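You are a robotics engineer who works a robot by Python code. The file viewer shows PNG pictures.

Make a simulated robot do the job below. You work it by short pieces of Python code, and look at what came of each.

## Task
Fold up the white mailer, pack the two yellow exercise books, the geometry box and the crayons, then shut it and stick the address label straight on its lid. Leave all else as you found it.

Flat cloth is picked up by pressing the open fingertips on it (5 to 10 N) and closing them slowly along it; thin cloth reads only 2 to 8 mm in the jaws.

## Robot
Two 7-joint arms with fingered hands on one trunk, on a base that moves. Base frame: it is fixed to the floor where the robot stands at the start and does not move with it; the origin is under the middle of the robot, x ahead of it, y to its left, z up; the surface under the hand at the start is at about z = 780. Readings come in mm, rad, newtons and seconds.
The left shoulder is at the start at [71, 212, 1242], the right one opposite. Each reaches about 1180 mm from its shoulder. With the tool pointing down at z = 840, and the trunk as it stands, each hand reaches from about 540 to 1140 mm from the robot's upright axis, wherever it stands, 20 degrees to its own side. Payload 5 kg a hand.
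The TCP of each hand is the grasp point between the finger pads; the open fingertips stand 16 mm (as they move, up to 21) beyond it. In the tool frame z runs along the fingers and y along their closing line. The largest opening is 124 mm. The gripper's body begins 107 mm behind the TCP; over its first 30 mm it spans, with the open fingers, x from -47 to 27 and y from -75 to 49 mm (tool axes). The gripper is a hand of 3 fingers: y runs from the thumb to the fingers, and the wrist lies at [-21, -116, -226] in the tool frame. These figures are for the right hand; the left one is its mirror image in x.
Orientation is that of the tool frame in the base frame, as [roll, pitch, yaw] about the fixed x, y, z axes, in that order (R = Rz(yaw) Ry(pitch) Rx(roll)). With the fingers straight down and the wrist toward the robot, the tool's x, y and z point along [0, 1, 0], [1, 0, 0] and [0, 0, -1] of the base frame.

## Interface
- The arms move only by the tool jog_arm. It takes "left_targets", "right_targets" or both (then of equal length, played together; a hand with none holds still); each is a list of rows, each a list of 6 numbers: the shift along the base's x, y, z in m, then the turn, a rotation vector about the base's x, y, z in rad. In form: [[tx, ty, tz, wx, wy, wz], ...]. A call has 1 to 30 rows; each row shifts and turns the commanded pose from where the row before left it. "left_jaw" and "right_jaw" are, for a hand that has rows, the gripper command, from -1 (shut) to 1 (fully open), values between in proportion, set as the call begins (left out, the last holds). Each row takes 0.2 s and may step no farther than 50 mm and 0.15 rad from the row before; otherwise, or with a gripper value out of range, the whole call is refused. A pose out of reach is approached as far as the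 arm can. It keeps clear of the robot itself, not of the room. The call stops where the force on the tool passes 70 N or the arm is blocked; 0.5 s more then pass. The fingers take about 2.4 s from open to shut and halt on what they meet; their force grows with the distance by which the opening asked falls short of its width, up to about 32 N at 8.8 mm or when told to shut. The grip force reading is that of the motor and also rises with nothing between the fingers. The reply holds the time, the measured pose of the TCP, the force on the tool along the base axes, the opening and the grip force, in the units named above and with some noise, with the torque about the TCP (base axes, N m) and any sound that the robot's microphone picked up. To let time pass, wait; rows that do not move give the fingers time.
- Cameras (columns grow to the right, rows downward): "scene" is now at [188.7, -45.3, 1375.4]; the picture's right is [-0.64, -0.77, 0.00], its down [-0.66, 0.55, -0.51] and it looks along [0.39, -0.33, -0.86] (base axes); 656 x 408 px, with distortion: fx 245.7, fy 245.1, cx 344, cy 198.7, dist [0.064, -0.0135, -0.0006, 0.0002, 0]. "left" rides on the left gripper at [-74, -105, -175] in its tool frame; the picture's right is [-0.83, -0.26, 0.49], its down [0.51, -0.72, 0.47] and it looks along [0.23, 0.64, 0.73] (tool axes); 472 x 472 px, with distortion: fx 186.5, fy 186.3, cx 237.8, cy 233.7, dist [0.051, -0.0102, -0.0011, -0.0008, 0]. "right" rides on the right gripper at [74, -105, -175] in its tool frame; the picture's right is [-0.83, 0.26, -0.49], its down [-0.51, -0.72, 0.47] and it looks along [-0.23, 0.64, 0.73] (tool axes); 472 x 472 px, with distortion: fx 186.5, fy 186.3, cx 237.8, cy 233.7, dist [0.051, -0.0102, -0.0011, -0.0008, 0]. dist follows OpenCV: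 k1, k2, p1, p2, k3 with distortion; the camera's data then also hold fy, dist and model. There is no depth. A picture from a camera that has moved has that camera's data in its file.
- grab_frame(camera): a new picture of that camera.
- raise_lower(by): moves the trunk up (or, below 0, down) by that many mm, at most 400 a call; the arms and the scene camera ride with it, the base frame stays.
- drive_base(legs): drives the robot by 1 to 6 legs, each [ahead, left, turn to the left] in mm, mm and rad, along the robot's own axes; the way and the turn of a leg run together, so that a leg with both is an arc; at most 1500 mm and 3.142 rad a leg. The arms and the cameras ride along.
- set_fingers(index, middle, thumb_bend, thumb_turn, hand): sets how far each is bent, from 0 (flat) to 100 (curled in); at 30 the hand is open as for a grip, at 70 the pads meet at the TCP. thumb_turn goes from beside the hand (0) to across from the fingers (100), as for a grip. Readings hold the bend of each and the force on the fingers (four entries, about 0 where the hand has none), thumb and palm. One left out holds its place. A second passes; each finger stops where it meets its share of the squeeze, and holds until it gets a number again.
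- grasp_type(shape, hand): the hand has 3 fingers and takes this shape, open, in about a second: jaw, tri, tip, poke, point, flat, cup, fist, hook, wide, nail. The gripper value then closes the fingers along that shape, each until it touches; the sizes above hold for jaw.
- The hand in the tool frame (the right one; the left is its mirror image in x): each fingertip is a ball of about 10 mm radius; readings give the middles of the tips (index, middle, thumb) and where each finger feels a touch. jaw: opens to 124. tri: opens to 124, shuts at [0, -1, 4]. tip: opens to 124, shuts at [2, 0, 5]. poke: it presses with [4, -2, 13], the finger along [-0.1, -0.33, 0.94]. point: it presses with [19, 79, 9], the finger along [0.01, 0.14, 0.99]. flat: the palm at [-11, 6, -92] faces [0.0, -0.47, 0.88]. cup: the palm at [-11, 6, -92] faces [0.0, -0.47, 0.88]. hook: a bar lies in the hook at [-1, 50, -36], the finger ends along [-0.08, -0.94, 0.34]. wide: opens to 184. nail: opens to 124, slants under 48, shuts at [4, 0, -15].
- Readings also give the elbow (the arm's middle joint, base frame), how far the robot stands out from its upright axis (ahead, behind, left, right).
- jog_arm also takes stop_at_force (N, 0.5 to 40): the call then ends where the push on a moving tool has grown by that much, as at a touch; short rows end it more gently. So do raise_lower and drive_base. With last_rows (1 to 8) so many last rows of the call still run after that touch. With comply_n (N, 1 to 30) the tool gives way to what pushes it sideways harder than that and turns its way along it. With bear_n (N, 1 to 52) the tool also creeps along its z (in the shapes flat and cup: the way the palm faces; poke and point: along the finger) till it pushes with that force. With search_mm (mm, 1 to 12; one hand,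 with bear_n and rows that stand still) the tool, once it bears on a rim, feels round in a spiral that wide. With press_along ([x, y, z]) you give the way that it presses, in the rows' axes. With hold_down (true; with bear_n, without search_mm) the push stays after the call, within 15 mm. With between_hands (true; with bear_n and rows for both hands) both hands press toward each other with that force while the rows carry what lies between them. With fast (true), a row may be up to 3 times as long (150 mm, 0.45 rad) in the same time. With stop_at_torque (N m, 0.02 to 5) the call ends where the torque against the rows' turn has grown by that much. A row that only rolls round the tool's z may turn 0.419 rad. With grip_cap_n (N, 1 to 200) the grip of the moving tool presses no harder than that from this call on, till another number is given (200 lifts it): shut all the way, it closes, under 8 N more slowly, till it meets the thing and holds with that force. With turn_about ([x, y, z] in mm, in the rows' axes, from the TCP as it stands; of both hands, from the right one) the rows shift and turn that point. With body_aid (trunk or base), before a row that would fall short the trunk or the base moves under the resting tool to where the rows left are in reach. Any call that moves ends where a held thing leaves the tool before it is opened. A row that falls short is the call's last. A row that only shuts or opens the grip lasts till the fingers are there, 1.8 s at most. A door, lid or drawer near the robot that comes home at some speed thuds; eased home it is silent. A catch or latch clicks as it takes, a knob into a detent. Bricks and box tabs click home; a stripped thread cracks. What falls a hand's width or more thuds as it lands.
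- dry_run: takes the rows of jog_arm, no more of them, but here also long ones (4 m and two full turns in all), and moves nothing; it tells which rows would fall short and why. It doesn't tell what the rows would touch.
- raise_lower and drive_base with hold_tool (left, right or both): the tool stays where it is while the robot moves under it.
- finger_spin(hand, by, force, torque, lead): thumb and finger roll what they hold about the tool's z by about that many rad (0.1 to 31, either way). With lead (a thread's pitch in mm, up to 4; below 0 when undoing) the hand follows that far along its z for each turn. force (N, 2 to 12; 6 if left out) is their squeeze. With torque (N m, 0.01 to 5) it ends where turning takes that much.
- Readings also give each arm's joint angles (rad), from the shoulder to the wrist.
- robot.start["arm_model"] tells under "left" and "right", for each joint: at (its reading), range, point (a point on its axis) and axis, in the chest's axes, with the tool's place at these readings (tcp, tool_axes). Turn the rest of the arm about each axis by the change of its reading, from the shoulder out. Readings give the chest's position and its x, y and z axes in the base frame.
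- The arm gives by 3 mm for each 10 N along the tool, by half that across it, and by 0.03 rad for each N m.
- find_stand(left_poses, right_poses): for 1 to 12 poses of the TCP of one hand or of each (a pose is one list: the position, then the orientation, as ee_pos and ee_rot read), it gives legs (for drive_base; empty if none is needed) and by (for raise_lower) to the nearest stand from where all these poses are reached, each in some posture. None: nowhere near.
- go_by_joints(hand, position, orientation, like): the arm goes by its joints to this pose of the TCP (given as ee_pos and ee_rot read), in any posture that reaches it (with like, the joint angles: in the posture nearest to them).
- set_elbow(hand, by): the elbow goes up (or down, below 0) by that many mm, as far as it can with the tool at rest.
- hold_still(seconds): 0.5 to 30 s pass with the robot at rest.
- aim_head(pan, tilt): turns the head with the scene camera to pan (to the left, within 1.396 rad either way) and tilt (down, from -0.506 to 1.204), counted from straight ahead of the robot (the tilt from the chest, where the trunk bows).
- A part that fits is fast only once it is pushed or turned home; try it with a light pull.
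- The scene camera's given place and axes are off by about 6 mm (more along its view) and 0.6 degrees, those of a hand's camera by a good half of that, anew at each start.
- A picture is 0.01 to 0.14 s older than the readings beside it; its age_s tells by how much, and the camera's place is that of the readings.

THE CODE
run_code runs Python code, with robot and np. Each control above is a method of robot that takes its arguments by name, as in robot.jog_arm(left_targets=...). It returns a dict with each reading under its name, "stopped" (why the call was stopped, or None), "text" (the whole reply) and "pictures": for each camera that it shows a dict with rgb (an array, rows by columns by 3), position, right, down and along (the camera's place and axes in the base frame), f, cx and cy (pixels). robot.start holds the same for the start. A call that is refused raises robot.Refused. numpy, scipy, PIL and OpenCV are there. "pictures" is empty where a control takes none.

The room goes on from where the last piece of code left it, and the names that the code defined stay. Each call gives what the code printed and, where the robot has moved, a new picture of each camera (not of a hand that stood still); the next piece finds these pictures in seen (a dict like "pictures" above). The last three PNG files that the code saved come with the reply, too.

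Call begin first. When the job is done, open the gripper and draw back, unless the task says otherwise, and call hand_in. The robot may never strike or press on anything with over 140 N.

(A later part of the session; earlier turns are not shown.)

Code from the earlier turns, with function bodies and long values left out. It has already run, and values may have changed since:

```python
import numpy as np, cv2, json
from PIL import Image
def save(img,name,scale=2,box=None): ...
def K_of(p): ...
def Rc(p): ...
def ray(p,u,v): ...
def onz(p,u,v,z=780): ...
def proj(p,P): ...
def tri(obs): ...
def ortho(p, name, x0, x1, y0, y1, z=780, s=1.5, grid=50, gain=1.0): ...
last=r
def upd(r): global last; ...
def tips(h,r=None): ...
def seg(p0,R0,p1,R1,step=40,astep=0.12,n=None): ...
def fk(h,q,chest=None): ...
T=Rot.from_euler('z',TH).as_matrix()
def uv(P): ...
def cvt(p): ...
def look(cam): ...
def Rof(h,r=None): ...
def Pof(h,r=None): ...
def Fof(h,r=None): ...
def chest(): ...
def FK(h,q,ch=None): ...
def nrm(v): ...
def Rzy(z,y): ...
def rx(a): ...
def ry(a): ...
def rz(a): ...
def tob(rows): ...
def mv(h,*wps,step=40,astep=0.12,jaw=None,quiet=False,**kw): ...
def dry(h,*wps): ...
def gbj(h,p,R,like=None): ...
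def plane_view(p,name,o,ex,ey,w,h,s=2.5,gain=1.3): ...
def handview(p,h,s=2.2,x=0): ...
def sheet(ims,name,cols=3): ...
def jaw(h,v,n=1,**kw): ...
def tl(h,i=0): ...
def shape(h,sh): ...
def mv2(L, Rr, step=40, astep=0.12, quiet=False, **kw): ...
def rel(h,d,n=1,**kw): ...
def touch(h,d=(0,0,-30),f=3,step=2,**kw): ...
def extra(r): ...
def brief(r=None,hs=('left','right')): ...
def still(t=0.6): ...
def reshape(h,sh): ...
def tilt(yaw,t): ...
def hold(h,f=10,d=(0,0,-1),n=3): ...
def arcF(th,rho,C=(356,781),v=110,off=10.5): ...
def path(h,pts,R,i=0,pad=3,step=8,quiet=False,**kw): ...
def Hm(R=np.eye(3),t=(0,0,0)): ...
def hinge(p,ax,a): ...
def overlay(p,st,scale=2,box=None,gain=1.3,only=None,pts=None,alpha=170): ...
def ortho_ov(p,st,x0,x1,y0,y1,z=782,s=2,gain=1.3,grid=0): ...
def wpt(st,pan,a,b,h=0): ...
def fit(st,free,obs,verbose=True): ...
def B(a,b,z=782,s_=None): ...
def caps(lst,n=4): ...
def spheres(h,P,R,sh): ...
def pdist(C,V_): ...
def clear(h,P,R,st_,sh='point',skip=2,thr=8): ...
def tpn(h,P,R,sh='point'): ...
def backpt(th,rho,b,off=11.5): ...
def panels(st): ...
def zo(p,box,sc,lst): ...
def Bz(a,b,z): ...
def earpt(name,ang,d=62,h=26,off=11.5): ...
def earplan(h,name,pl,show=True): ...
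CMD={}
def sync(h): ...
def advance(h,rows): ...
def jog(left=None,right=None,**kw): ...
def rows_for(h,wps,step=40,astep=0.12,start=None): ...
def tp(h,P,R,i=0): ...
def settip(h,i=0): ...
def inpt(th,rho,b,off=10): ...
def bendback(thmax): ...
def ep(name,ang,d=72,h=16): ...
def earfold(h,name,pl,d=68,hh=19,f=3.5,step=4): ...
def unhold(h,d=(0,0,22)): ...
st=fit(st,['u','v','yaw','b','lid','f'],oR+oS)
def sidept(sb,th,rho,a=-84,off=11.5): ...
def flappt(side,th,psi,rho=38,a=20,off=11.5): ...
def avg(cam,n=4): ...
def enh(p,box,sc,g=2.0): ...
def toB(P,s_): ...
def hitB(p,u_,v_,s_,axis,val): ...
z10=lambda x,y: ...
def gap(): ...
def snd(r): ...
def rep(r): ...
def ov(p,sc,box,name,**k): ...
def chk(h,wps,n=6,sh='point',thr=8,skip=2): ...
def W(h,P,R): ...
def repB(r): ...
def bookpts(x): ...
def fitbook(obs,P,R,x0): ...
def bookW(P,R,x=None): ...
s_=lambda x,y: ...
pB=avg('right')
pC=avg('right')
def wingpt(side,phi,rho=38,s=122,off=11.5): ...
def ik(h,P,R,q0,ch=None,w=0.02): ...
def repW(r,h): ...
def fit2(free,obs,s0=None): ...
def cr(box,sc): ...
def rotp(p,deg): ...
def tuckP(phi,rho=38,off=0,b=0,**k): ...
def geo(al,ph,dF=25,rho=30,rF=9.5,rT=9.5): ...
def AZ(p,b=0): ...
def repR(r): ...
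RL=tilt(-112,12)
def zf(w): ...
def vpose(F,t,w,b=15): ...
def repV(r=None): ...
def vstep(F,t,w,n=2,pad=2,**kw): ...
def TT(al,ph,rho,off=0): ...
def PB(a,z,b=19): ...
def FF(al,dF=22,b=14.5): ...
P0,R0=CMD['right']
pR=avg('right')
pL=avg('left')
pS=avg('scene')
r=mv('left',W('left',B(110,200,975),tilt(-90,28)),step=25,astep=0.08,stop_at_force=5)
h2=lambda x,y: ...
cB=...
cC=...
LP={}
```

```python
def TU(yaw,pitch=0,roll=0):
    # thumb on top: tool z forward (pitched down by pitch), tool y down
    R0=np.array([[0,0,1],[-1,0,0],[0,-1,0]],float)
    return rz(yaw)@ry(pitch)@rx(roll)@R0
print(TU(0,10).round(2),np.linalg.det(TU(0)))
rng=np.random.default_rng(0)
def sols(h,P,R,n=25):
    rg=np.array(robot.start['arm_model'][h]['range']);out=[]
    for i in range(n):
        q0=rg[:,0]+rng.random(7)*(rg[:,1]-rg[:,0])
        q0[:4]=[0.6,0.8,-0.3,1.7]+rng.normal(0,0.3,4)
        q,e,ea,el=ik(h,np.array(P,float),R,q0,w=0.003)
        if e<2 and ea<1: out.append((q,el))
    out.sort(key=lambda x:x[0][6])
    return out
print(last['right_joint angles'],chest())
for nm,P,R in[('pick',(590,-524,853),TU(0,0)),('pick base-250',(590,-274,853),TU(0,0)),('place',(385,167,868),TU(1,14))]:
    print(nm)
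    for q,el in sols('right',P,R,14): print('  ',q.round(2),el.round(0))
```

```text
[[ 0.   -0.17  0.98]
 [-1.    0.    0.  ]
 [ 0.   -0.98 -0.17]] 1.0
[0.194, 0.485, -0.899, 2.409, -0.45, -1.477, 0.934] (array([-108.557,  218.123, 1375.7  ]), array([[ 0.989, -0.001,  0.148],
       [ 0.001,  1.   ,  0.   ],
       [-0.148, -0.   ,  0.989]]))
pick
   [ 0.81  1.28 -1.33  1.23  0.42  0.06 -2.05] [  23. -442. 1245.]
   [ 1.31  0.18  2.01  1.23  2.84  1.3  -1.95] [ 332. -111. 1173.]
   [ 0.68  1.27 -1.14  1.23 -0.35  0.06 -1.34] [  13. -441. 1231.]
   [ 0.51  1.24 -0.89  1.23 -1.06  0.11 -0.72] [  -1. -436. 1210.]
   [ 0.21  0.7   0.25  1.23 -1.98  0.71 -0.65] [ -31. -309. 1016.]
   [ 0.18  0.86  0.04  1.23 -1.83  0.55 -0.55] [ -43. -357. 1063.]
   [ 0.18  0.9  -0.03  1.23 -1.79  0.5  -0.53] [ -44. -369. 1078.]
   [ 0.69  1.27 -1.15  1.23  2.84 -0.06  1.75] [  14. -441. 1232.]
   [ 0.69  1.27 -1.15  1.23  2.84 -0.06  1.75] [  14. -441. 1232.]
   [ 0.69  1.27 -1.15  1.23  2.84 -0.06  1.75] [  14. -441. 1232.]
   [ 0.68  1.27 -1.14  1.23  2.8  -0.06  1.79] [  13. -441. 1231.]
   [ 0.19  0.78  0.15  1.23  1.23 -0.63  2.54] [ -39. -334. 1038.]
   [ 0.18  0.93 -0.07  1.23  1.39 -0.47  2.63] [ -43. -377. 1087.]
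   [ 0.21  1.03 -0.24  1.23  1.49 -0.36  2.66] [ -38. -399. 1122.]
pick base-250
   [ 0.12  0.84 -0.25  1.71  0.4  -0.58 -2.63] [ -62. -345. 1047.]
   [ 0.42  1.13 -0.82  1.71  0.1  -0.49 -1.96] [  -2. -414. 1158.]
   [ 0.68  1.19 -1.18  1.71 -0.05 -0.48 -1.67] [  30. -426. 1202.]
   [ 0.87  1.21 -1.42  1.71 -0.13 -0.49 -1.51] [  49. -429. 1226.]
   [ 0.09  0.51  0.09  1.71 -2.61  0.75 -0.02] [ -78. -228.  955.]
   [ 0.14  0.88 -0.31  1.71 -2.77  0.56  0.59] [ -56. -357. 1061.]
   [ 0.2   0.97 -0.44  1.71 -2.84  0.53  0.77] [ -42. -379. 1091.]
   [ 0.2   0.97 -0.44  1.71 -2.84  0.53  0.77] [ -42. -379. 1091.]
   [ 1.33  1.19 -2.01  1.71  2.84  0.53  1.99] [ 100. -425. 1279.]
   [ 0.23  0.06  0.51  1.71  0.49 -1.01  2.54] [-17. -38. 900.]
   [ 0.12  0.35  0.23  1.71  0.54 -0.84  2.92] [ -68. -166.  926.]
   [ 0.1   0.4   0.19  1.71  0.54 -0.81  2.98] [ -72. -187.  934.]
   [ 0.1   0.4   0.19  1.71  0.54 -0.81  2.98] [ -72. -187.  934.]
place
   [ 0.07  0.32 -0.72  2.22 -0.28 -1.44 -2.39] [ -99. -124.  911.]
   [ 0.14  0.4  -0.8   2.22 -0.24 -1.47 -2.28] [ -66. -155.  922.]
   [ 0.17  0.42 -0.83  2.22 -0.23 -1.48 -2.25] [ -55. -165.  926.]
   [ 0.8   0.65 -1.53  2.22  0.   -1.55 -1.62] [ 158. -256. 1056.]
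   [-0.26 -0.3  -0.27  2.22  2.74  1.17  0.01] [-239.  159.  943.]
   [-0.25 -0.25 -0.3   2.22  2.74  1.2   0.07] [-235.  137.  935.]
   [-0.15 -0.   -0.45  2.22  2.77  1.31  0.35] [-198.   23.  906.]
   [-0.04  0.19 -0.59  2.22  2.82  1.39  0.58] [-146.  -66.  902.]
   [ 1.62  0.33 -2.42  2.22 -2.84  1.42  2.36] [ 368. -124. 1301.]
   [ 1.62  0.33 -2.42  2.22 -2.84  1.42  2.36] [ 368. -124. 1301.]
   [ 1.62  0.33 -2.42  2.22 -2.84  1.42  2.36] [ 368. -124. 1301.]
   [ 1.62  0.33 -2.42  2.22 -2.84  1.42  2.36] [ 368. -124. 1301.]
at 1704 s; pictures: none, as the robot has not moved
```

```python
sync('right')
r=mv('right',((350,150,1010),tilt(0,30)),((430,-120,1050),tilt(-15,40)),step=30,astep=0.1,stop_at_force=6)
qa=np.array(last['right_joint angles'])
Pt=np.array([500,-500,980.]);Rt=TU(0,5)
qb,e,ea,el=ik('right',Pt,Rt,[0.21,0.6,0.3,1.4,-1.98,0.71,-0.65]);print(qb.round(2),e,ea,el)
fan=np.array([-193,-536,1157.])
for s in np.linspace(0,1,9):
    o=FK('right',qa+(qb-qa)*s,chest());print(round(s,2),o[0].round(0),o[1][:,2].round(2),'elb',o[2][3].round(0),round(np.linalg.norm(o[2][3]-fan)),'wr',o[2][5].round(0))
```

```text
R P [345.6 162.  987. ] z [ 0.45  0.   -0.89] y [0.89 0.   0.45] F [-0.1  0.8 -0.1] w 29.4 ff [0.1, 0.1, 0.0, 0.0] elb [ -39. -221.  953.] q [ 0.2  0.6 -0.9  2.5 -0.5 -1.5  0.9] 
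    tips [[371.1, 170.6, 994.1], [371.0, 146.3, 993.7], [323.3, 161.9, 971.6]] 
  * right hand out of reach, approached as far as the arm can : row 4 (row 4: joint 4 at its end (1 is at the shoulder); short by 26.0 mm and 0.052 rad)
[-0.04  0.73  0.52  1.69 -2.13  1.03 -0.34] 0.009869788104072436 0.002194391216838207 [-121.311 -326.049 1028.774]
0.0 [345. 163. 986.] [ 0.45  0.   -0.89] elb [ -39. -222.  954.] 405 wr [ 140.  141. 1135.]
0.12 [ 440.   99. 1035.] [ 0.71 -0.19 -0.67] elb [ -48. -235.  960.] 388 wr [ 198.  102. 1111.]
0.25 [ 503.   30. 1086.] [ 0.85 -0.38 -0.36] elb [ -57. -248.  968.] 370 wr [ 250.   46. 1093.]
0.38 [ 543.  -33. 1125.] [ 0.89 -0.46 -0.01] elb [ -67. -262.  976.] 352 wr [ 293.  -24. 1080.]
0.5 [ 568.  -92. 1139.] [ 0.87 -0.41  0.29] elb [ -77. -275.  985.] 333 wr [ 323. -107. 1074.]
0.62 [ 585. -160. 1124.] [ 0.86 -0.25  0.44] elb [ -87. -288.  995.] 314 wr [ 339. -197. 1075.]
0.75 [ 589. -251. 1084.] [ 0.91 -0.07  0.41] elb [ -98. -301. 1005.] 295 wr [ 338. -292. 1083.]
0.88 [ 565. -368. 1031.] [0.98 0.02 0.22] elb [-110. -314. 1017.] 275 wr [ 320. -387. 1096.]
1.0 [ 500. -500.  980.] [ 1.    0.   -0.09] elb [-121. -326. 1029.] 256 wr [ 286. -479. 1115.]
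at 1708 s; pictures: scene, right
```

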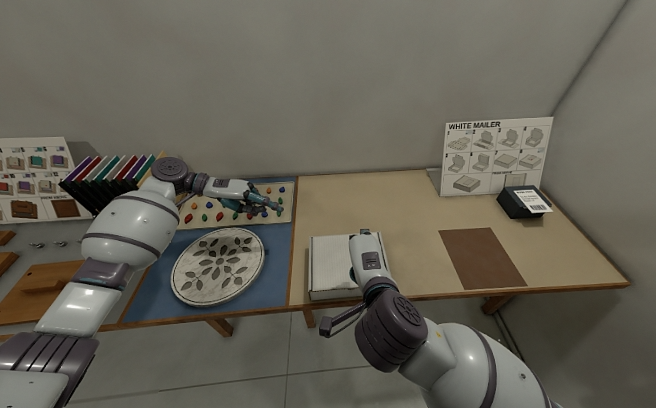

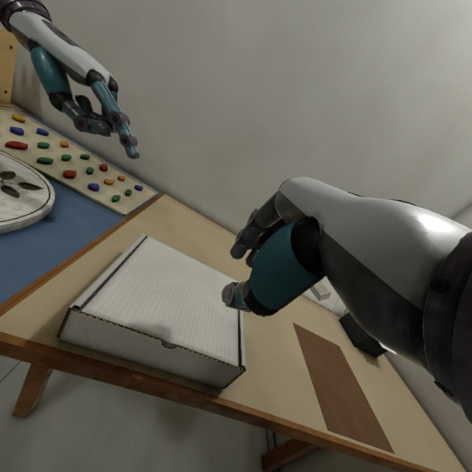

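```python
Pt=np.array([520,-515,940.]);Rt=TU(0,3)
for q0 in([0.2,0.3,0.8,1.5,-2.2,1.2,-0.7],[0.3,0.1,1.0,1.5,-2.3,1.3,-0.9]):
    qb,e,ea,el=ik('right',Pt,Rt,q0);print(qb.round(2),round(e,1),el.round(0),round(np.linalg.norm(el-fan)))
    qc,e,ea,el=ik('right',np.array([584,-524,853.]),TU(0,0),qb);print('  pick',qc.round(2),round(e,1),el.round(0),round(np.linalg.norm(el-fan)))
qb,e,ea,el=ik('right',Pt,Rt,[0.2,0.3,0.8,1.5,-2.2,1.2,-0.7])
for s in np.linspace(0,1,9):
    o=FK('right',qa+(qb-qa)*s,chest());print(round(s,2),o[0].round(0),o[1][:,2].round(2),'elb',o[2][3].round(0),round(np.linalg.norm(o[2][3]-fan)),'wr',o[2][5].round(0))
```

```text
[ 0.24  0.42  0.72  1.56 -2.33  1.23 -0.7 ] 0.0 [ -20. -211.  951.] 421
  pick [ 0.37  0.4   0.67  1.25 -2.3   1.02 -0.9 ] 0.0 [  34. -202.  959.] 450
[ 0.39  0.29  0.88  1.56 -2.48  1.37 -0.85] 0.0 [  42. -157.  941.] 495
  pick [ 0.48  0.3   0.85  1.25 -2.45  1.13 -1.03] 0.0 [  80. -158.  955.] 508
0.0 [345. 163. 986.] [ 0.45  0.   -0.89] elb [ -39. -222.  954.] 405 wr [ 140.  141. 1135.]
0.12 [ 463.   98. 1064.] [ 0.75 -0.22 -0.62] elb [ -32. -219.  954.] 409 wr [ 216.  106. 1124.]
0.25 [ 537.   22. 1144.] [ 0.87 -0.44 -0.23] elb [ -26. -218.  953.] 413 wr [ 285.   50. 1119.]
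0.38 [ 580.  -50. 1205.] [ 0.82 -0.54  0.18] elb [ -22. -216.  954.] 416 wr [ 341.  -24. 1119.]
0.5 [ 609. -119. 1229.] [ 0.73 -0.46  0.5 ] elb [ -19. -216.  954.] 417 wr [ 379. -113. 1120.]
0.62 [ 631. -200. 1210.] [ 0.72 -0.28  0.64] elb [ -17. -215.  954.] 419 wr [ 394. -212. 1118.]
0.75 [ 637. -300. 1149.] [ 0.82 -0.1   0.57] elb [ -17. -214.  953.] 420 wr [ 386. -312. 1110.]
0.88 [ 605. -414. 1054.] [ 0.95 -0.01  0.32] elb [ -18. -213.  953.] 420 wr [ 354. -409. 1094.]
1.0 [ 520. -515.  940.] [ 1.    0.   -0.05] elb [ -20. -211.  951.] 421 wr [ 301. -494. 1067.]
at 1708 s; pictures: none, as the robot has not moved
```

```python
Pm=np.array([520,-470,1010.]);Rm=TU(0,3)
qm,e,ea,el=ik('right',Pm,Rm,[0.24,0.42,0.72,1.56,-2.33,1.23,-0.7]);print(qm.round(2),e,el.round(0))
try:
    r=gbj('right',Pm,Rm,like=qm);print(r['text'].split('\n')[0])
except robot.Refused as ex: print('refused',ex)
```

```text
[ 0.25  0.41  0.7   1.76 -2.39  1.35 -0.55] 0.003910987558591654 [ -18. -206.  949.]
R P [ 520.  -470.8 1009.5] z [ 1.    0.   -0.05] y [-0.05  0.   -1.  ] F [-0.  -0.2 -0.7] w 29.4 ff [0.0, 0.1, 0.1, 0.1] elb [-118. -347. 1046.] q [-0.   0.8  0.5  1.8 -2.1  1.  -0.2] 
    tips [[523.9, -479.3, 983.2], [524.1, -455.0, 983.6], [525.1, -470.8, 1036.1]] 
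time: 1712.3
at 1712 s; pictures: scene, right
```

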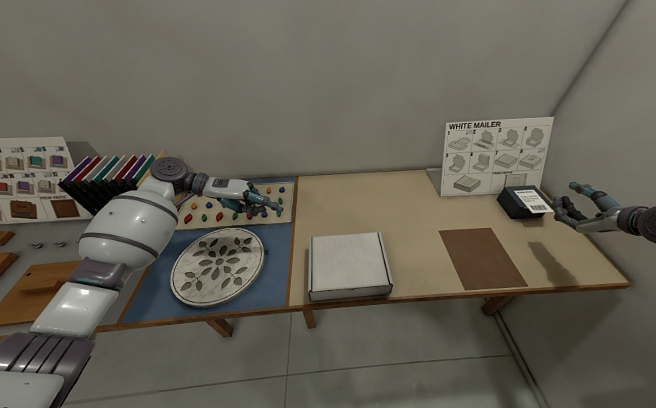

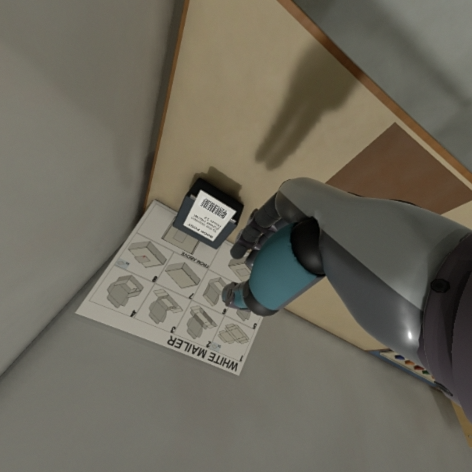

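```python
print(r['text'][-300:])
r=upd(robot.set_elbow(hand='right',by=-85));brief(r,('right',));sync('right')
pD=avg('right')
ortho(pD,'o.png',540,760,-640,-420,853.5,4,20,1.1)
save(np.array(pD['rgb'])[::-1,::-1],'r.png',5,(200,100,400,300))
```

```text
travel left (down, up): [-556.0, 7.0]
robot x, y, heading: [-5.7, 239.2, -0.397]
stands out: [720.0, 260.0, 576.0, 780.0]
chest position: [-13.5, 242.9, 1374.6]
chest axes: [[0.9105, -0.3849, -0.1513], [0.3894, 0.9211, 0.0], [0.1394, -0.0589, 0.9885]]
head pan, tilt: [-0.049, 0.799]
stops so far: 2
R P [ 520.  -470.8 1009.5] z [ 1.    0.   -0.05] y [-0.05  0.   -1.  ] F [-0.4  0.6 -0.6] w 29.4 ff [0.1, 0.0, 0.0, 0.0] elb [ -41. -231.  961.] q [ 0.2  0.5  0.7  1.8 -2.3  1.3 -0.5] 
    tips [[524.0, -479.1, 983.2], [524.2, -454.8, 983.6], [525.0, -470.8, 1036.1]]
at 1714 s; pictures: scene, o.png, r.png
```

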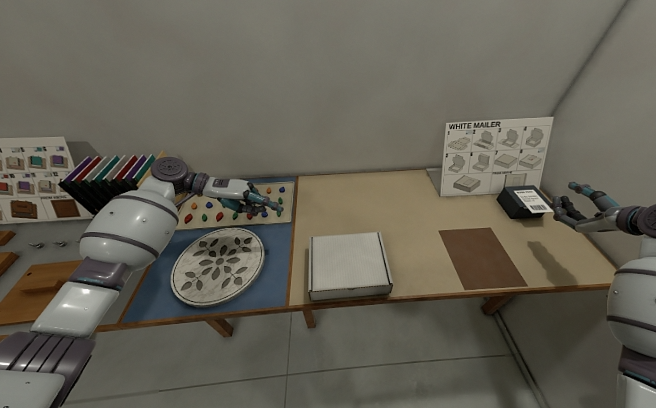

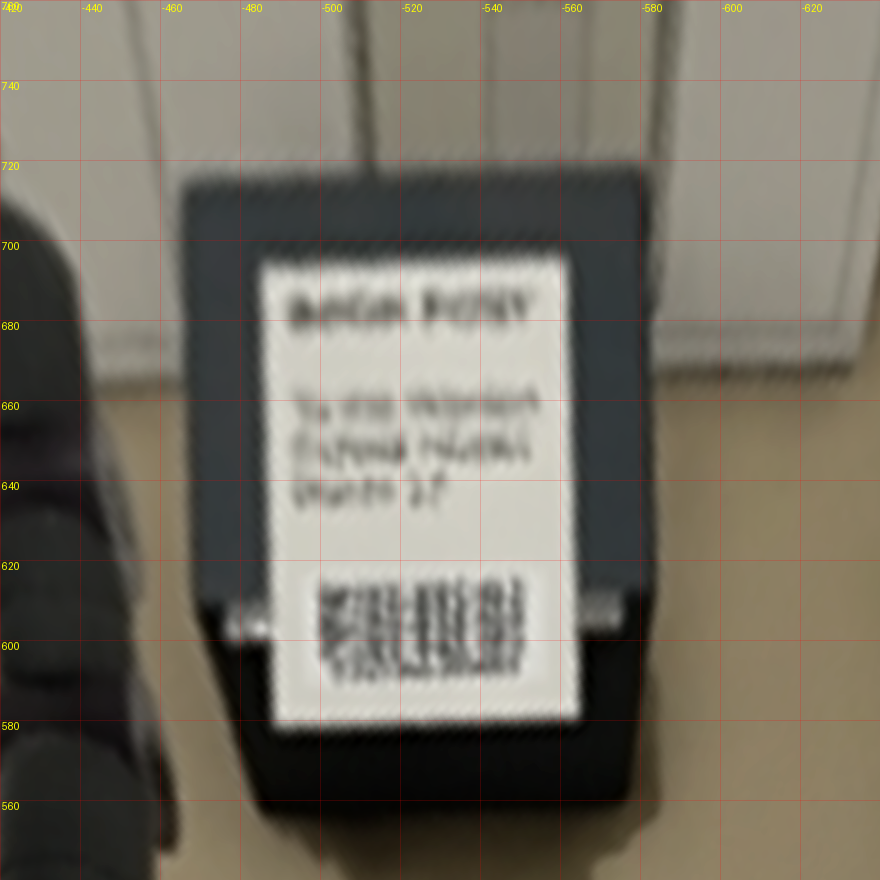

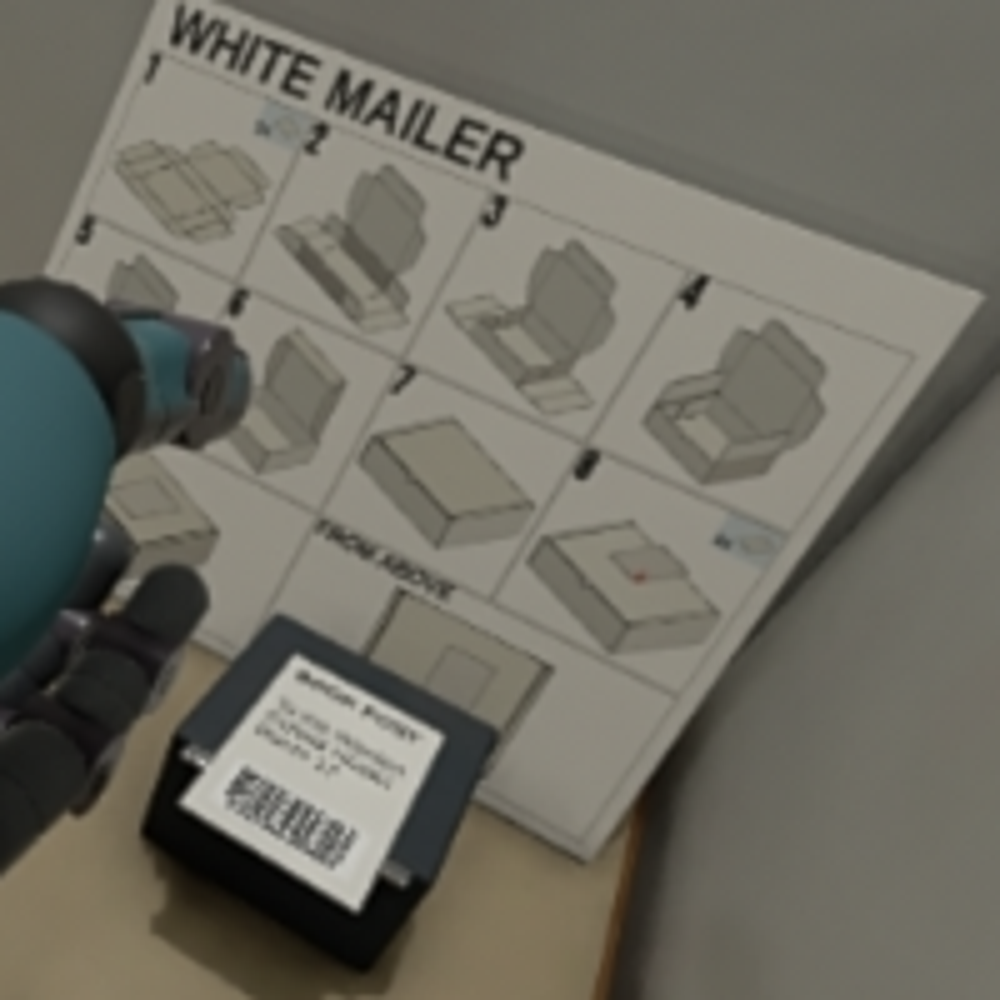

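```python
import cv2
def cardrect(p,name,O,e1,e2,w,h,s=4):
    X,Y=np.meshgrid(np.arange(0,w,1/s),np.arange(h,0,-1/s))
    Pw=O+X[...,None]*e1+Y[...,None]*e2
    q=np.array(proj(p,Pw.reshape(-1,3))).reshape(X.shape+(2,)).astype(np.float32)
    im=cv2.remap(np.array(p['rgb']).astype(np.uint8),q[...,0],q[...,1],cv2.INTER_CUBIC)
    im=np.clip((im.astype(float)-60)*2,0,255).astype(np.uint8)
    Image.fromarray(im).save(name);return im
# card corners from pD (flipped crop)
fD=lambda x,y:(471-(200+x/5-0.4),471-(100+y/5-0.4))
br=onz(pD,*fD(585,860),781);print(br)
e1=rz(2)@np.array([0,-1.,0])
# top right corner: same lateral position as the bottom right
o,d=ray(pD,*fD(985,293));t=((br-o)@e1)/(d@e1);tr=o+t*d;print(tr)
e2=(tr-br)/np.linalg.norm(tr-br)
im=cardrect(pB,'c.png',br-e1*240,e1,e2,240,200,4)
im=cardrect(pD,'d.png',br-e1*240,e1,e2,240,200,4)
```

```text
[ 755.671 -655.733  781.   ]
[ 889.146 -651.072 1044.605]
at 1714 s; pictures: c.png, d.png
```

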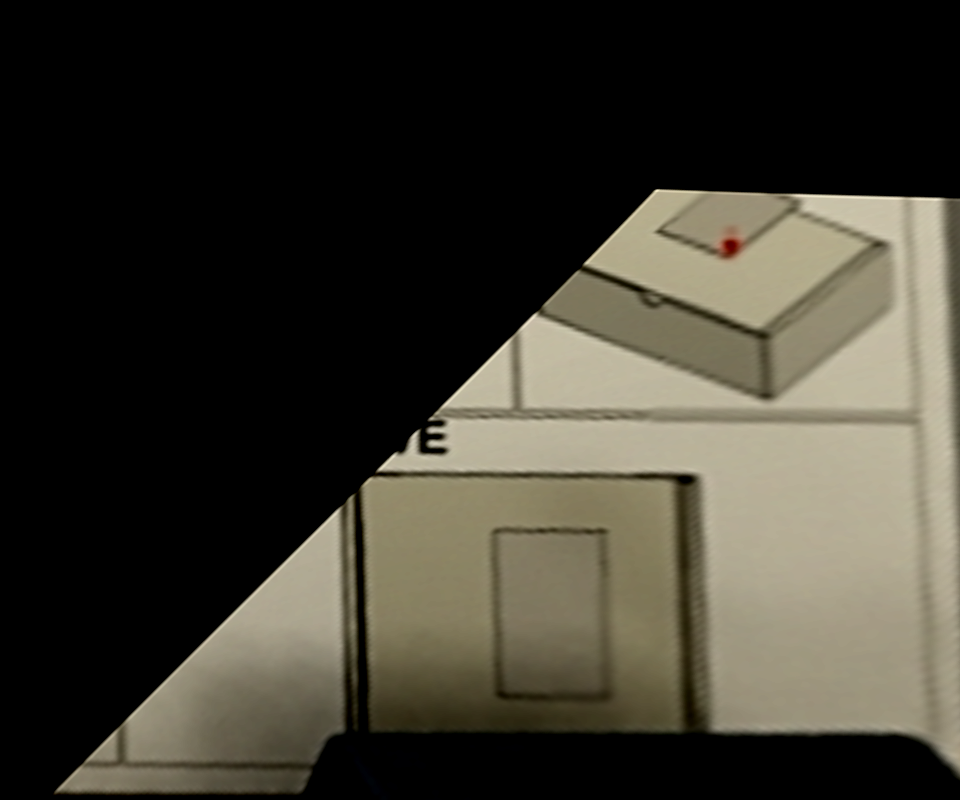

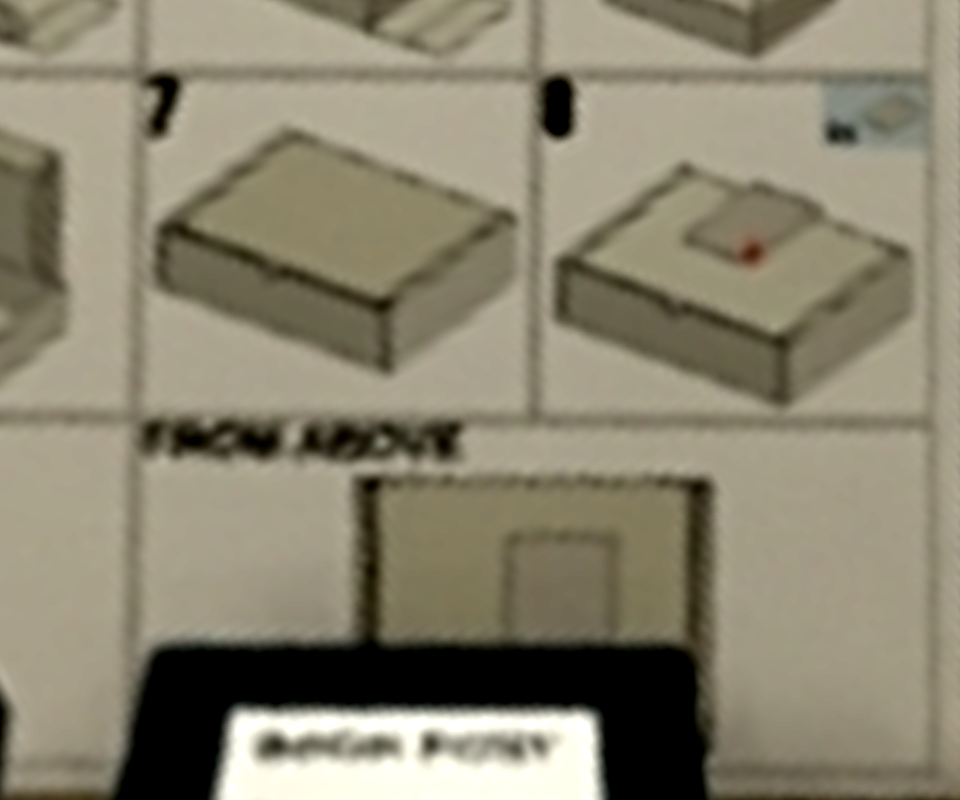

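```python
RP=TU(1.5,1)
r=mv('right',((525,-527,900),RP),step=20,astep=0.05,stop_at_force=5)
if not r['stopped'] and last['right_elbow'] is not None:
    r=mv('right',((540,-527,855),RP),step=6,stop_at_force=3)
still(0.6);sync('right');print(Pof('right'))
pE=avg('right')
ortho(pE,'o.png',540,760,-640,-420,853.5,4,20,1.1)
save(np.array(pE['rgb'])[::-1,::-1],'r.png',4,(140,100,380,340))
```

```text
R P [ 525.2 -526.2  899.2] z [ 1.    0.02 -0.02] y [-0.02 -0.   -1.  ] F [-0.1  0.4  0.5] w 29.4 ff [0.0, 0.0, 0.1, 0.0] elb [ -37. -231.  956.] q [ 0.2  0.5  0.7  1.5 -2.2  1.1 -0.8] 
    tips [[530.2, -534.7, 873.1], [529.9, -510.4, 873.4], [529.3, -526.0, 925.9]] 
R P [ 538.7 -527.2  855.9] z [ 1.    0.02 -0.02] y [-0.02 -0.   -1.  ] F [-0.6 -0.9  0.5] w 29.4 ff [0.1, 0.1, 0.1, 0.0] elb [ -22. -226.  958.] q [ 0.2  0.5  0.6  1.3 -2.2  1.  -0.8] 
    tips [[543.8, -535.6, 829.8], [543.4, -511.3, 830.1], [542.9, -527.0, 882.6]] 
[ 538.541 -527.292  856.1  ]
at 1722 s; pictures: scene, right, o.png, r.png
```

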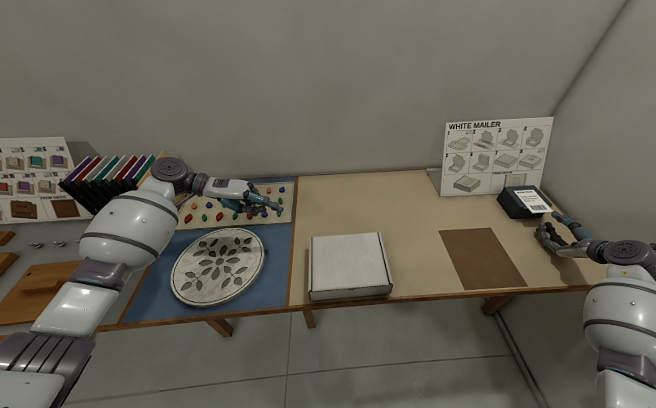

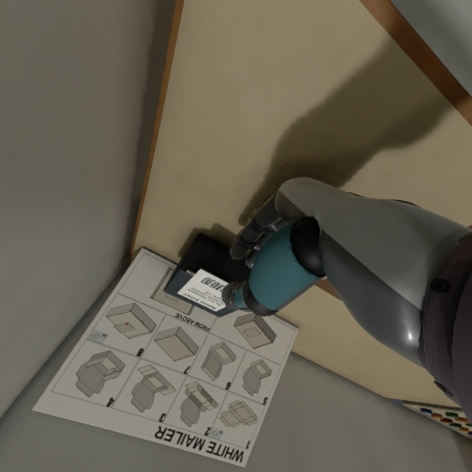

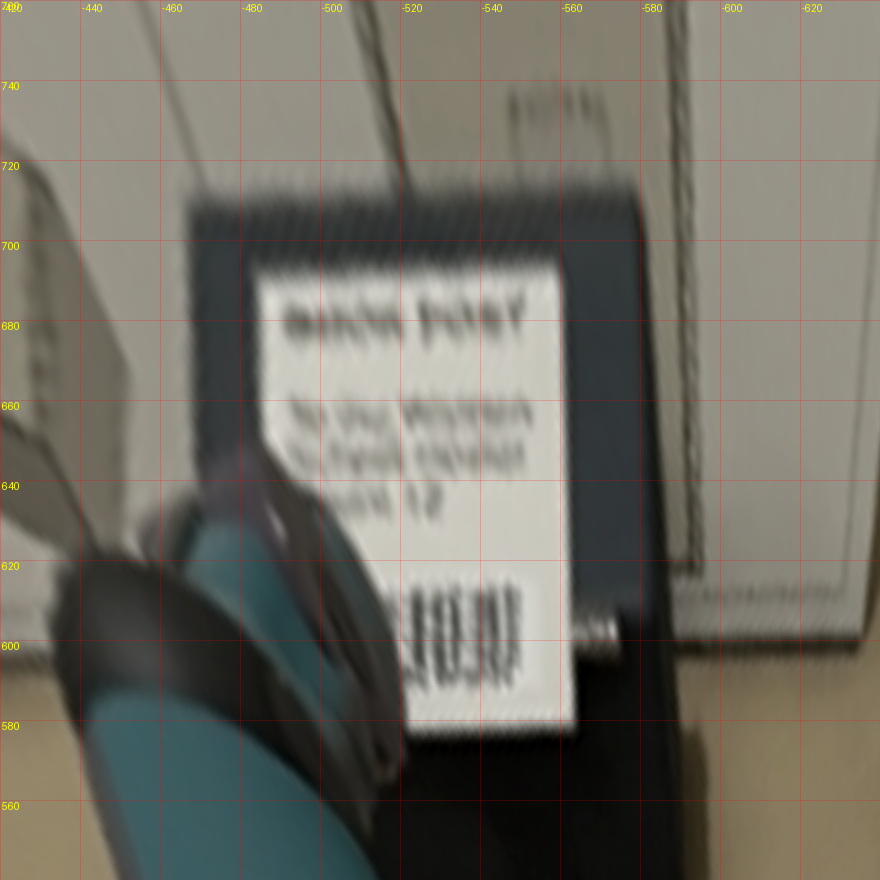

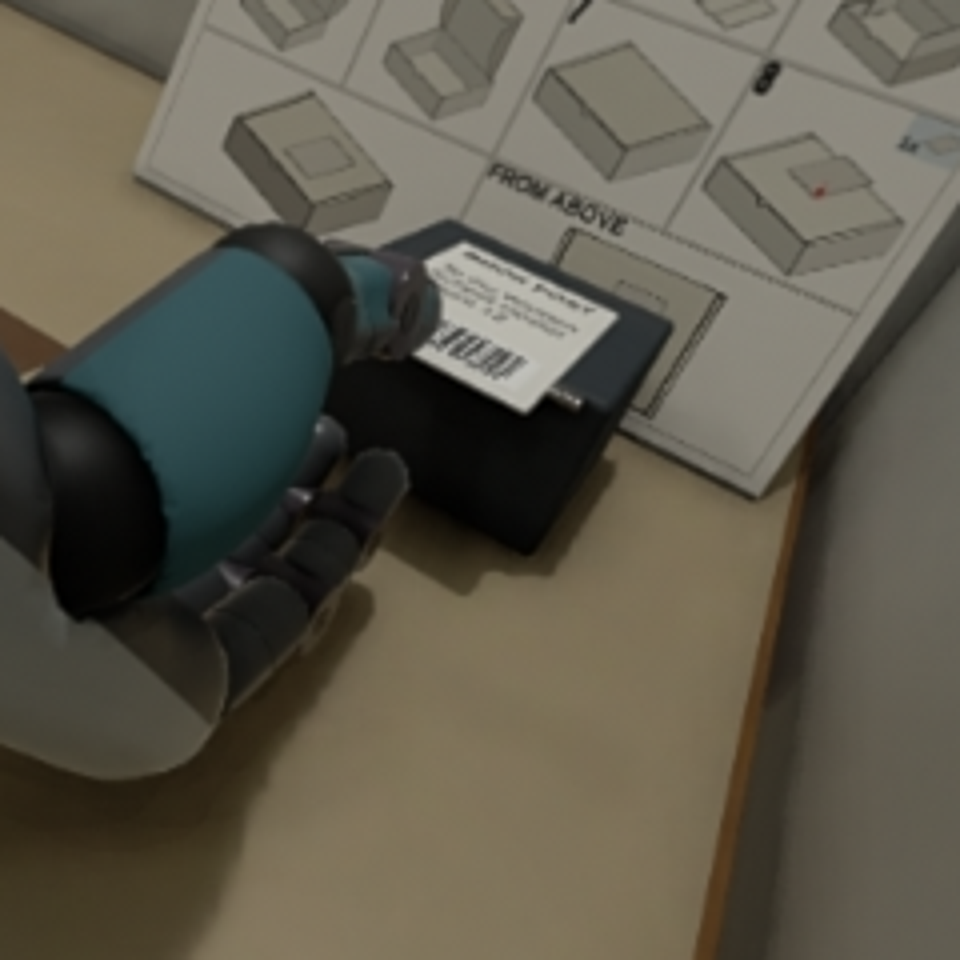

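```python
r=mv('right',((570,-526.6,853),RP),((584,-526.2,852.8),RP),step=3,stop_at_force=2)
still(0.6);print(Pof('right'))
if not r['stopped']:
    r=jaw('right',-1,n=8,grip_cap_n=15);brief(r,('right',))
    r=still(0.8);print(r['right_mean force'],r['right_grip_width'],r['right_grasp_force'],r['right_finger forces'],r.get('right_touch'),r['right_fingertips'])
pF=avg('right')
save(np.array(pF['rgb'])[::-1,::-1],'r.png',5,(150,110,340,300))
```

```text
R P [ 585.4 -525.6  852. ] z [ 1.    0.03 -0.02] y [-0.02 -0.   -1.  ] F [-0.2 -0.3 -0.6] w 29.4 ff [0.1, 0.1, 0.0, 0.1] elb [  21. -229.  970.] q [ 0.3  0.5  0.6  1.2 -2.2  1.  -0.9] 
    tips [[590.5, -533.9, 825.9], [590.0, -509.6, 826.2], [589.5, -525.3, 878.7]] 
[ 585.384 -525.551  851.9  ]
R P [ 586.1 -525.   854.2] z [ 1.    0.03 -0.02] y [-0.02 -0.   -1.  ] F [0.3 0.2 1.3] w 0.0 ff [10.0, 1.9, 14.3, 0.0] elb [  21. -229.  970.] q [ 0.3  0.5  0.6  1.2 -2.2  1.  -0.9] 
    tips [[591.5, -534.0, 849.7], [589.6, -509.0, 847.8], [590.3, -524.8, 865.0]] touch [[591.4, -533.9, 855.9], [589.7, -508.8, 856.3], [590.5, -524.4, 856.1]]
[0.13, 0.42, 2.48] 0.0 15.0 [10.0, 1.8, 0.0, 0.1, 14.4, 0.0] [[8.7, -2.1, 5.5], [-16.3, -1.6, 3.1], [-0.2, -1.4, 4.2]] [[9.1, 4.4, 5.2], [-15.9, 6.3, 4.0], [-0.1, -10.9, 4.0]]
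at 1730 s; pictures: scene, right, r.png
```

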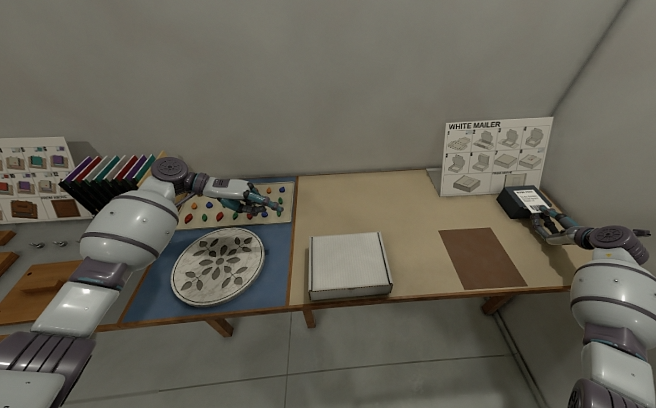

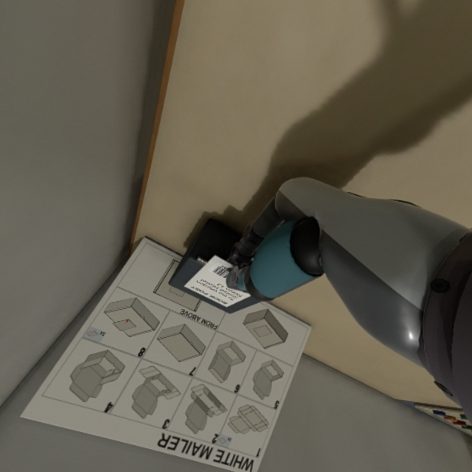

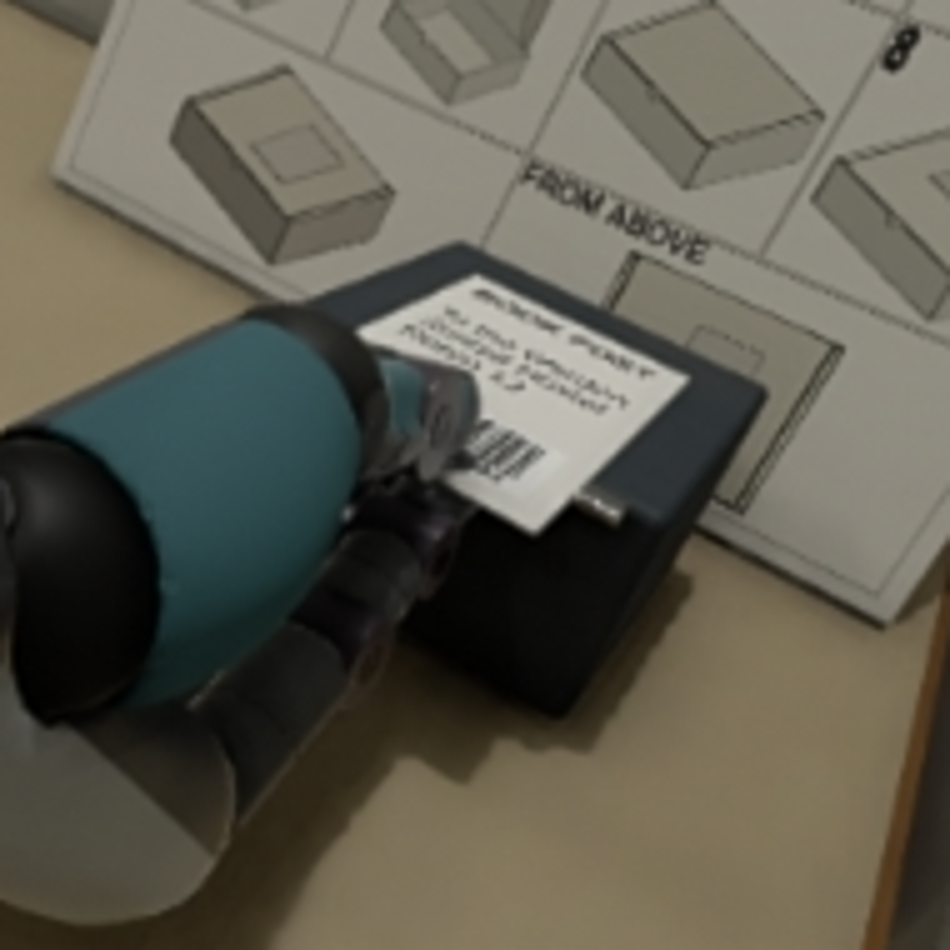

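```python
sync('right');P0,R0=CMD['right']
def repL():
    r=still(0.5);print(Pof('right').round(1),(T.T@np.array(r['right_mean force'])).round(1),np.round(T.T@np.array(r['right_ft_torque']),2),r['right_finger forces'],r.get('right_touch'))
for d in[(-2,0,1.5),(-5,0,2.5),(-9,0,4)]:
    r=mv('right',(P0+d,R0),step=1,stop_at_force=8,quiet=True);print(snd(r));repL()
    if r['stopped']:break
pG=avg('right')
save(np.array(pG['rgb'])[::-1,::-1],'r.png',5,(150,110,340,300))
```

```text
[]
[ 585.7 -524.8  854.5] [ 4.3 -0.7  1.3] [ 0.05  0.02 -0.01] [9.9, 2.1, 0.0, 0.0, 13.2, 0.0] [[8.9, -1.0, 4.4], [-15.9, -1.8, 3.7], [0.1, -1.8, 3.8]]
[]
[ 581.2 -525.2  854.7] [-0.2 -0.2 -0.2] [-0.01  0.03  0.04] [10.0, 3.3, 0.1, 0.0, 13.5, 0.0] [[8.2, -0.9, 3.9], [-15.9, -0.9, 3.5], [0.9, -2.0, 4.1]]
[]
[ 576.5 -526.1  856.9] [-0.1  0.1 -0.4] [ 0.01 -0.01 -0.02] [9.8, 3.6, 0.0, 0.0, 13.4, 0.1] [[7.7, -2.1, 5.0], [-15.9, 0.2, 3.7], [0.7, -2.1, 4.4]]
at 1735 s; pictures: scene, right, r.png
```

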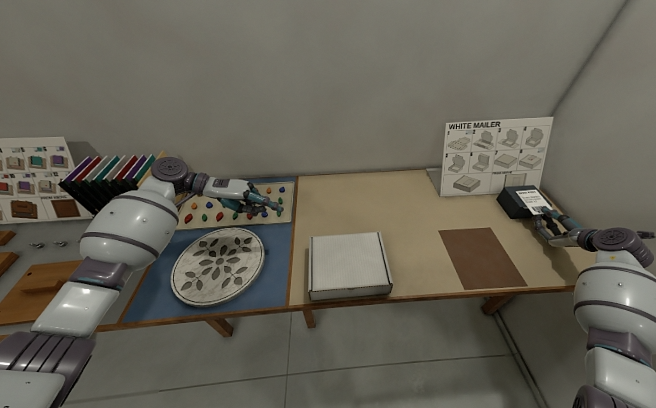

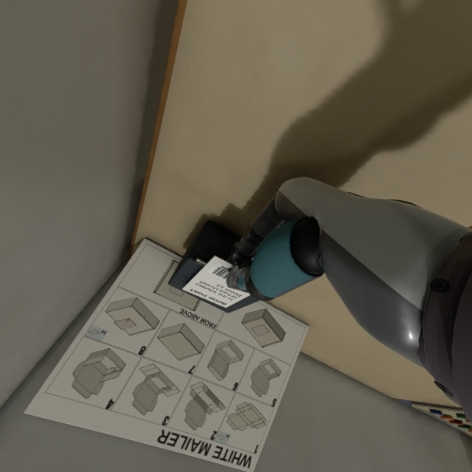

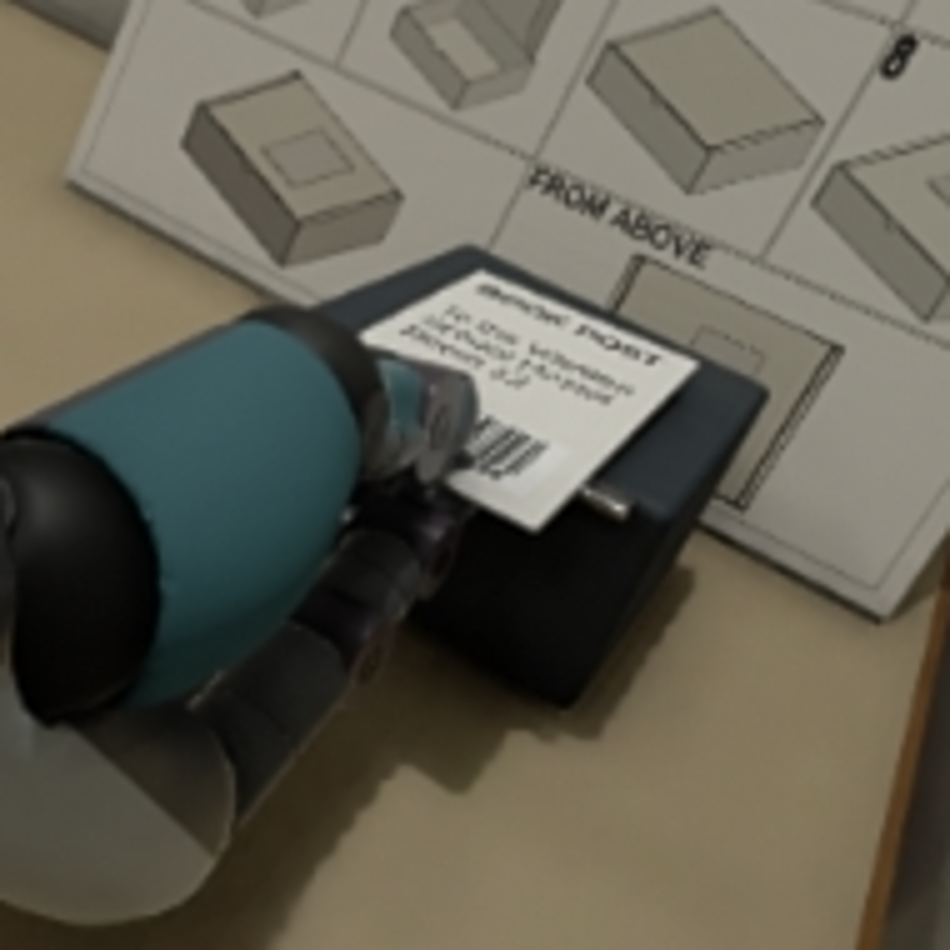

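```python
sync('right');P0,R0=CMD['right']
r=mv('right',(P0+[-10,0,25],R0),step=4,stop_at_force=4,quiet=True)
r=mv('right',((520,-480,960),R0),((520,-330,1000),R0),step=20,stop_at_force=5);repL()
qa=np.array(last['right_joint angles'])
dry('right',((480,-100,1000),R0),((420,100,980),TU(1,10)),((385,162,900),TU(1,14)))
Pt=np.array([430,100,1000.]);Rt=TU(1,10)
qb,e,ea,el=ik('right',Pt,Rt,[0.3,0.5,-0.9,2.2,-0.24,-1.47,-2.2]);print(qb.round(2),e,el.round(0))
for s in np.linspace(0,1,9):
    o=FK('right',qa+(qb-qa)*s,chest());print(round(s,2),o[0].round(0),o[1][:,2].round(2),o[1][:,1].round(2),'elb',o[2][3].round(0),round(np.linalg.norm(o[2][3]-fan)))
pH=avg('right')
save(np.array(pH['rgb'])[::-1,::-1],'r.png',5,(150,110,340,300))
```

```text
R P [ 520.5 -329.2  999.4] z [ 1.    0.03 -0.02] y [-0.02 -0.   -1.  ] F [ 0.1  1.  -0.5] w 0.0 ff [10.2, 4.6, 14.7, 0.0] elb [ -65. -152.  920.] q [ 0.1  0.3  0.5  2.  -2.5  1.3 -0.4] 
    tips [[525.3, -338.0, 994.4], [523.9, -313.4, 991.2], [524.8, -329.9, 1009.7]] touch [[526.2, -337.4, 1000.5], [522.9, -312.7, 999.4], [524.6, -330.4, 1001.1]]
[ 520.2 -329.4  999.6] [-0.2 -0.1  0. ] [ 0.    0.   -0.01] [10.2, 4.7, 0.1, 0.0, 14.7, 0.0] [[9.6, -2.2, 5.1], [-16.6, -0.1, 2.9], [0.9, -2.2, 5.1]]
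right hand would fall short: row 1, 2, 3 (row 1: joint 5 at its end (1 is at the shoulder); short by 12.0 mm and 0.0 rad; another posture of the arm reaches the last pose; with body_aid the robot looks for a place from which the rows are in reach)
[ 0.36  0.57 -0.75  2.4  -0.   -1.63 -2.25] 0.0050492009474512 [  24. -232.  972.]
0.0 [ 520. -329. 1000.] [ 1.    0.04 -0.02] [-0.02 -0.   -1.  ] elb [ -64. -151.  920.] 470
0.12 [ 576. -199. 1134.] [0.85 0.31 0.42] [ 0.44  0.03 -0.9 ] elb [ -49. -161.  925.] 464
0.25 [ 567. -105. 1252.] [0.56 0.36 0.75] [ 0.74  0.18 -0.65] elb [ -35. -171.  931.] 457
0.38 [ 538.  -63. 1330.] [0.34 0.2  0.92] [ 0.88  0.29 -0.39] elb [ -22. -181.  937.] 451
0.5 [ 525.  -55. 1352.] [ 0.3  -0.04  0.95] [ 0.91  0.3  -0.27] elb [ -10. -191.  943.] 445
0.62 [ 535.  -44. 1315.] [ 0.45 -0.24  0.86] [ 0.88  0.28 -0.38] elb [   0. -201.  950.] 439
0.75 [ 543.   -9. 1230.] [ 0.7  -0.3   0.64] [ 0.71  0.27 -0.65] elb [   9. -211.  957.] 432
0.88 [ 515.   47. 1115.] [ 0.94 -0.19  0.29] [ 0.33  0.21 -0.92] elb [  17. -221.  964.] 425
1.0 [ 430.  100. 1000.] [ 0.98  0.02 -0.17] [-0.17 -0.   -0.98] elb [  24. -232.  972.] 417
at 1748 s; pictures: scene, right, r.png
```

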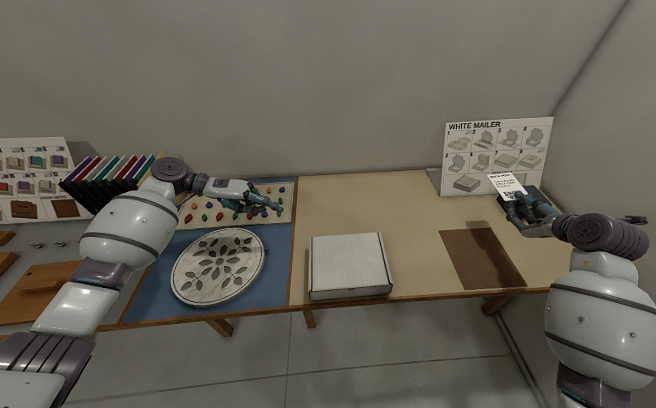

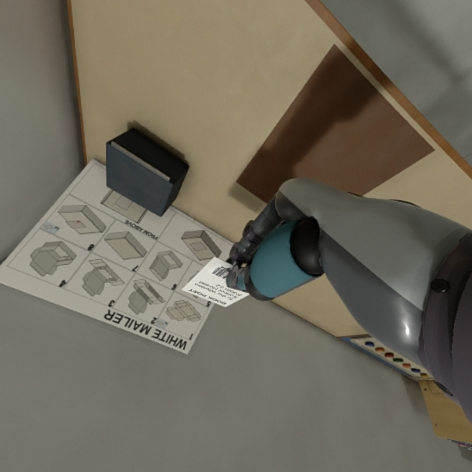

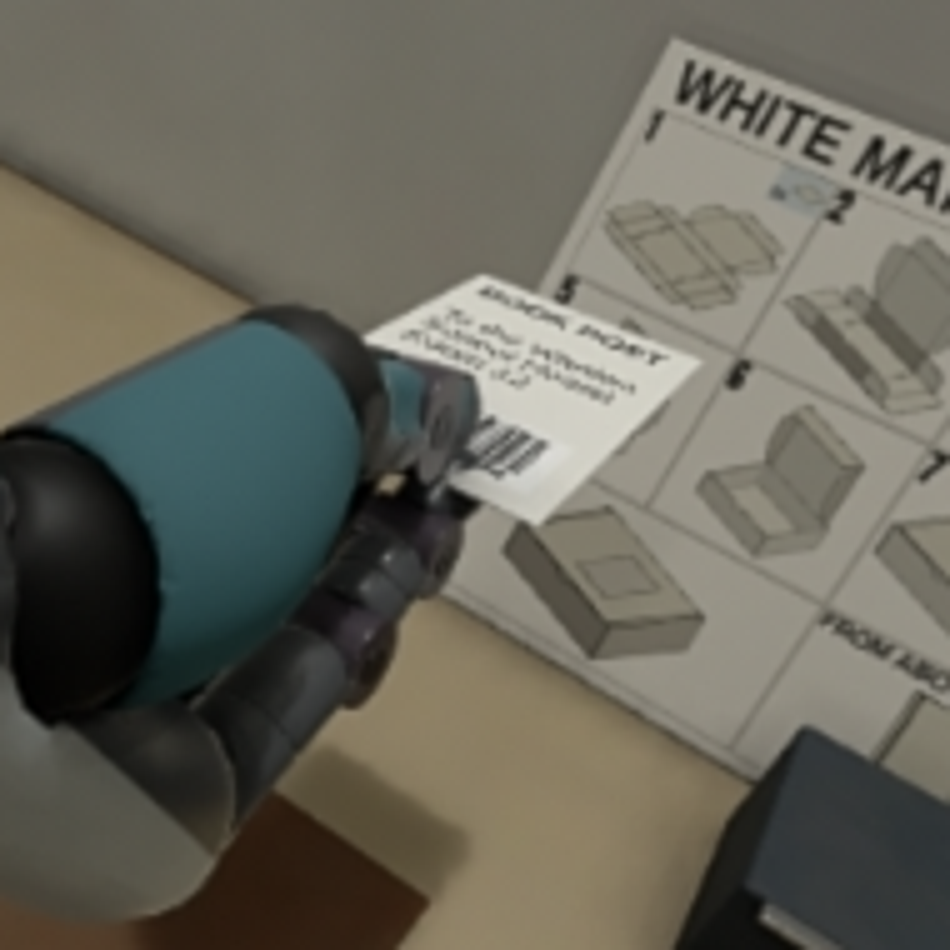

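```python
try:
    r=gbj('right',Pt,Rt,like=qb);print(r['text'].split('\n')[0])
except robot.Refused as ex: print('refused',ex)
```

```text
refused it found no way there; nothing moved
at 1748 s; pictures: scene
```

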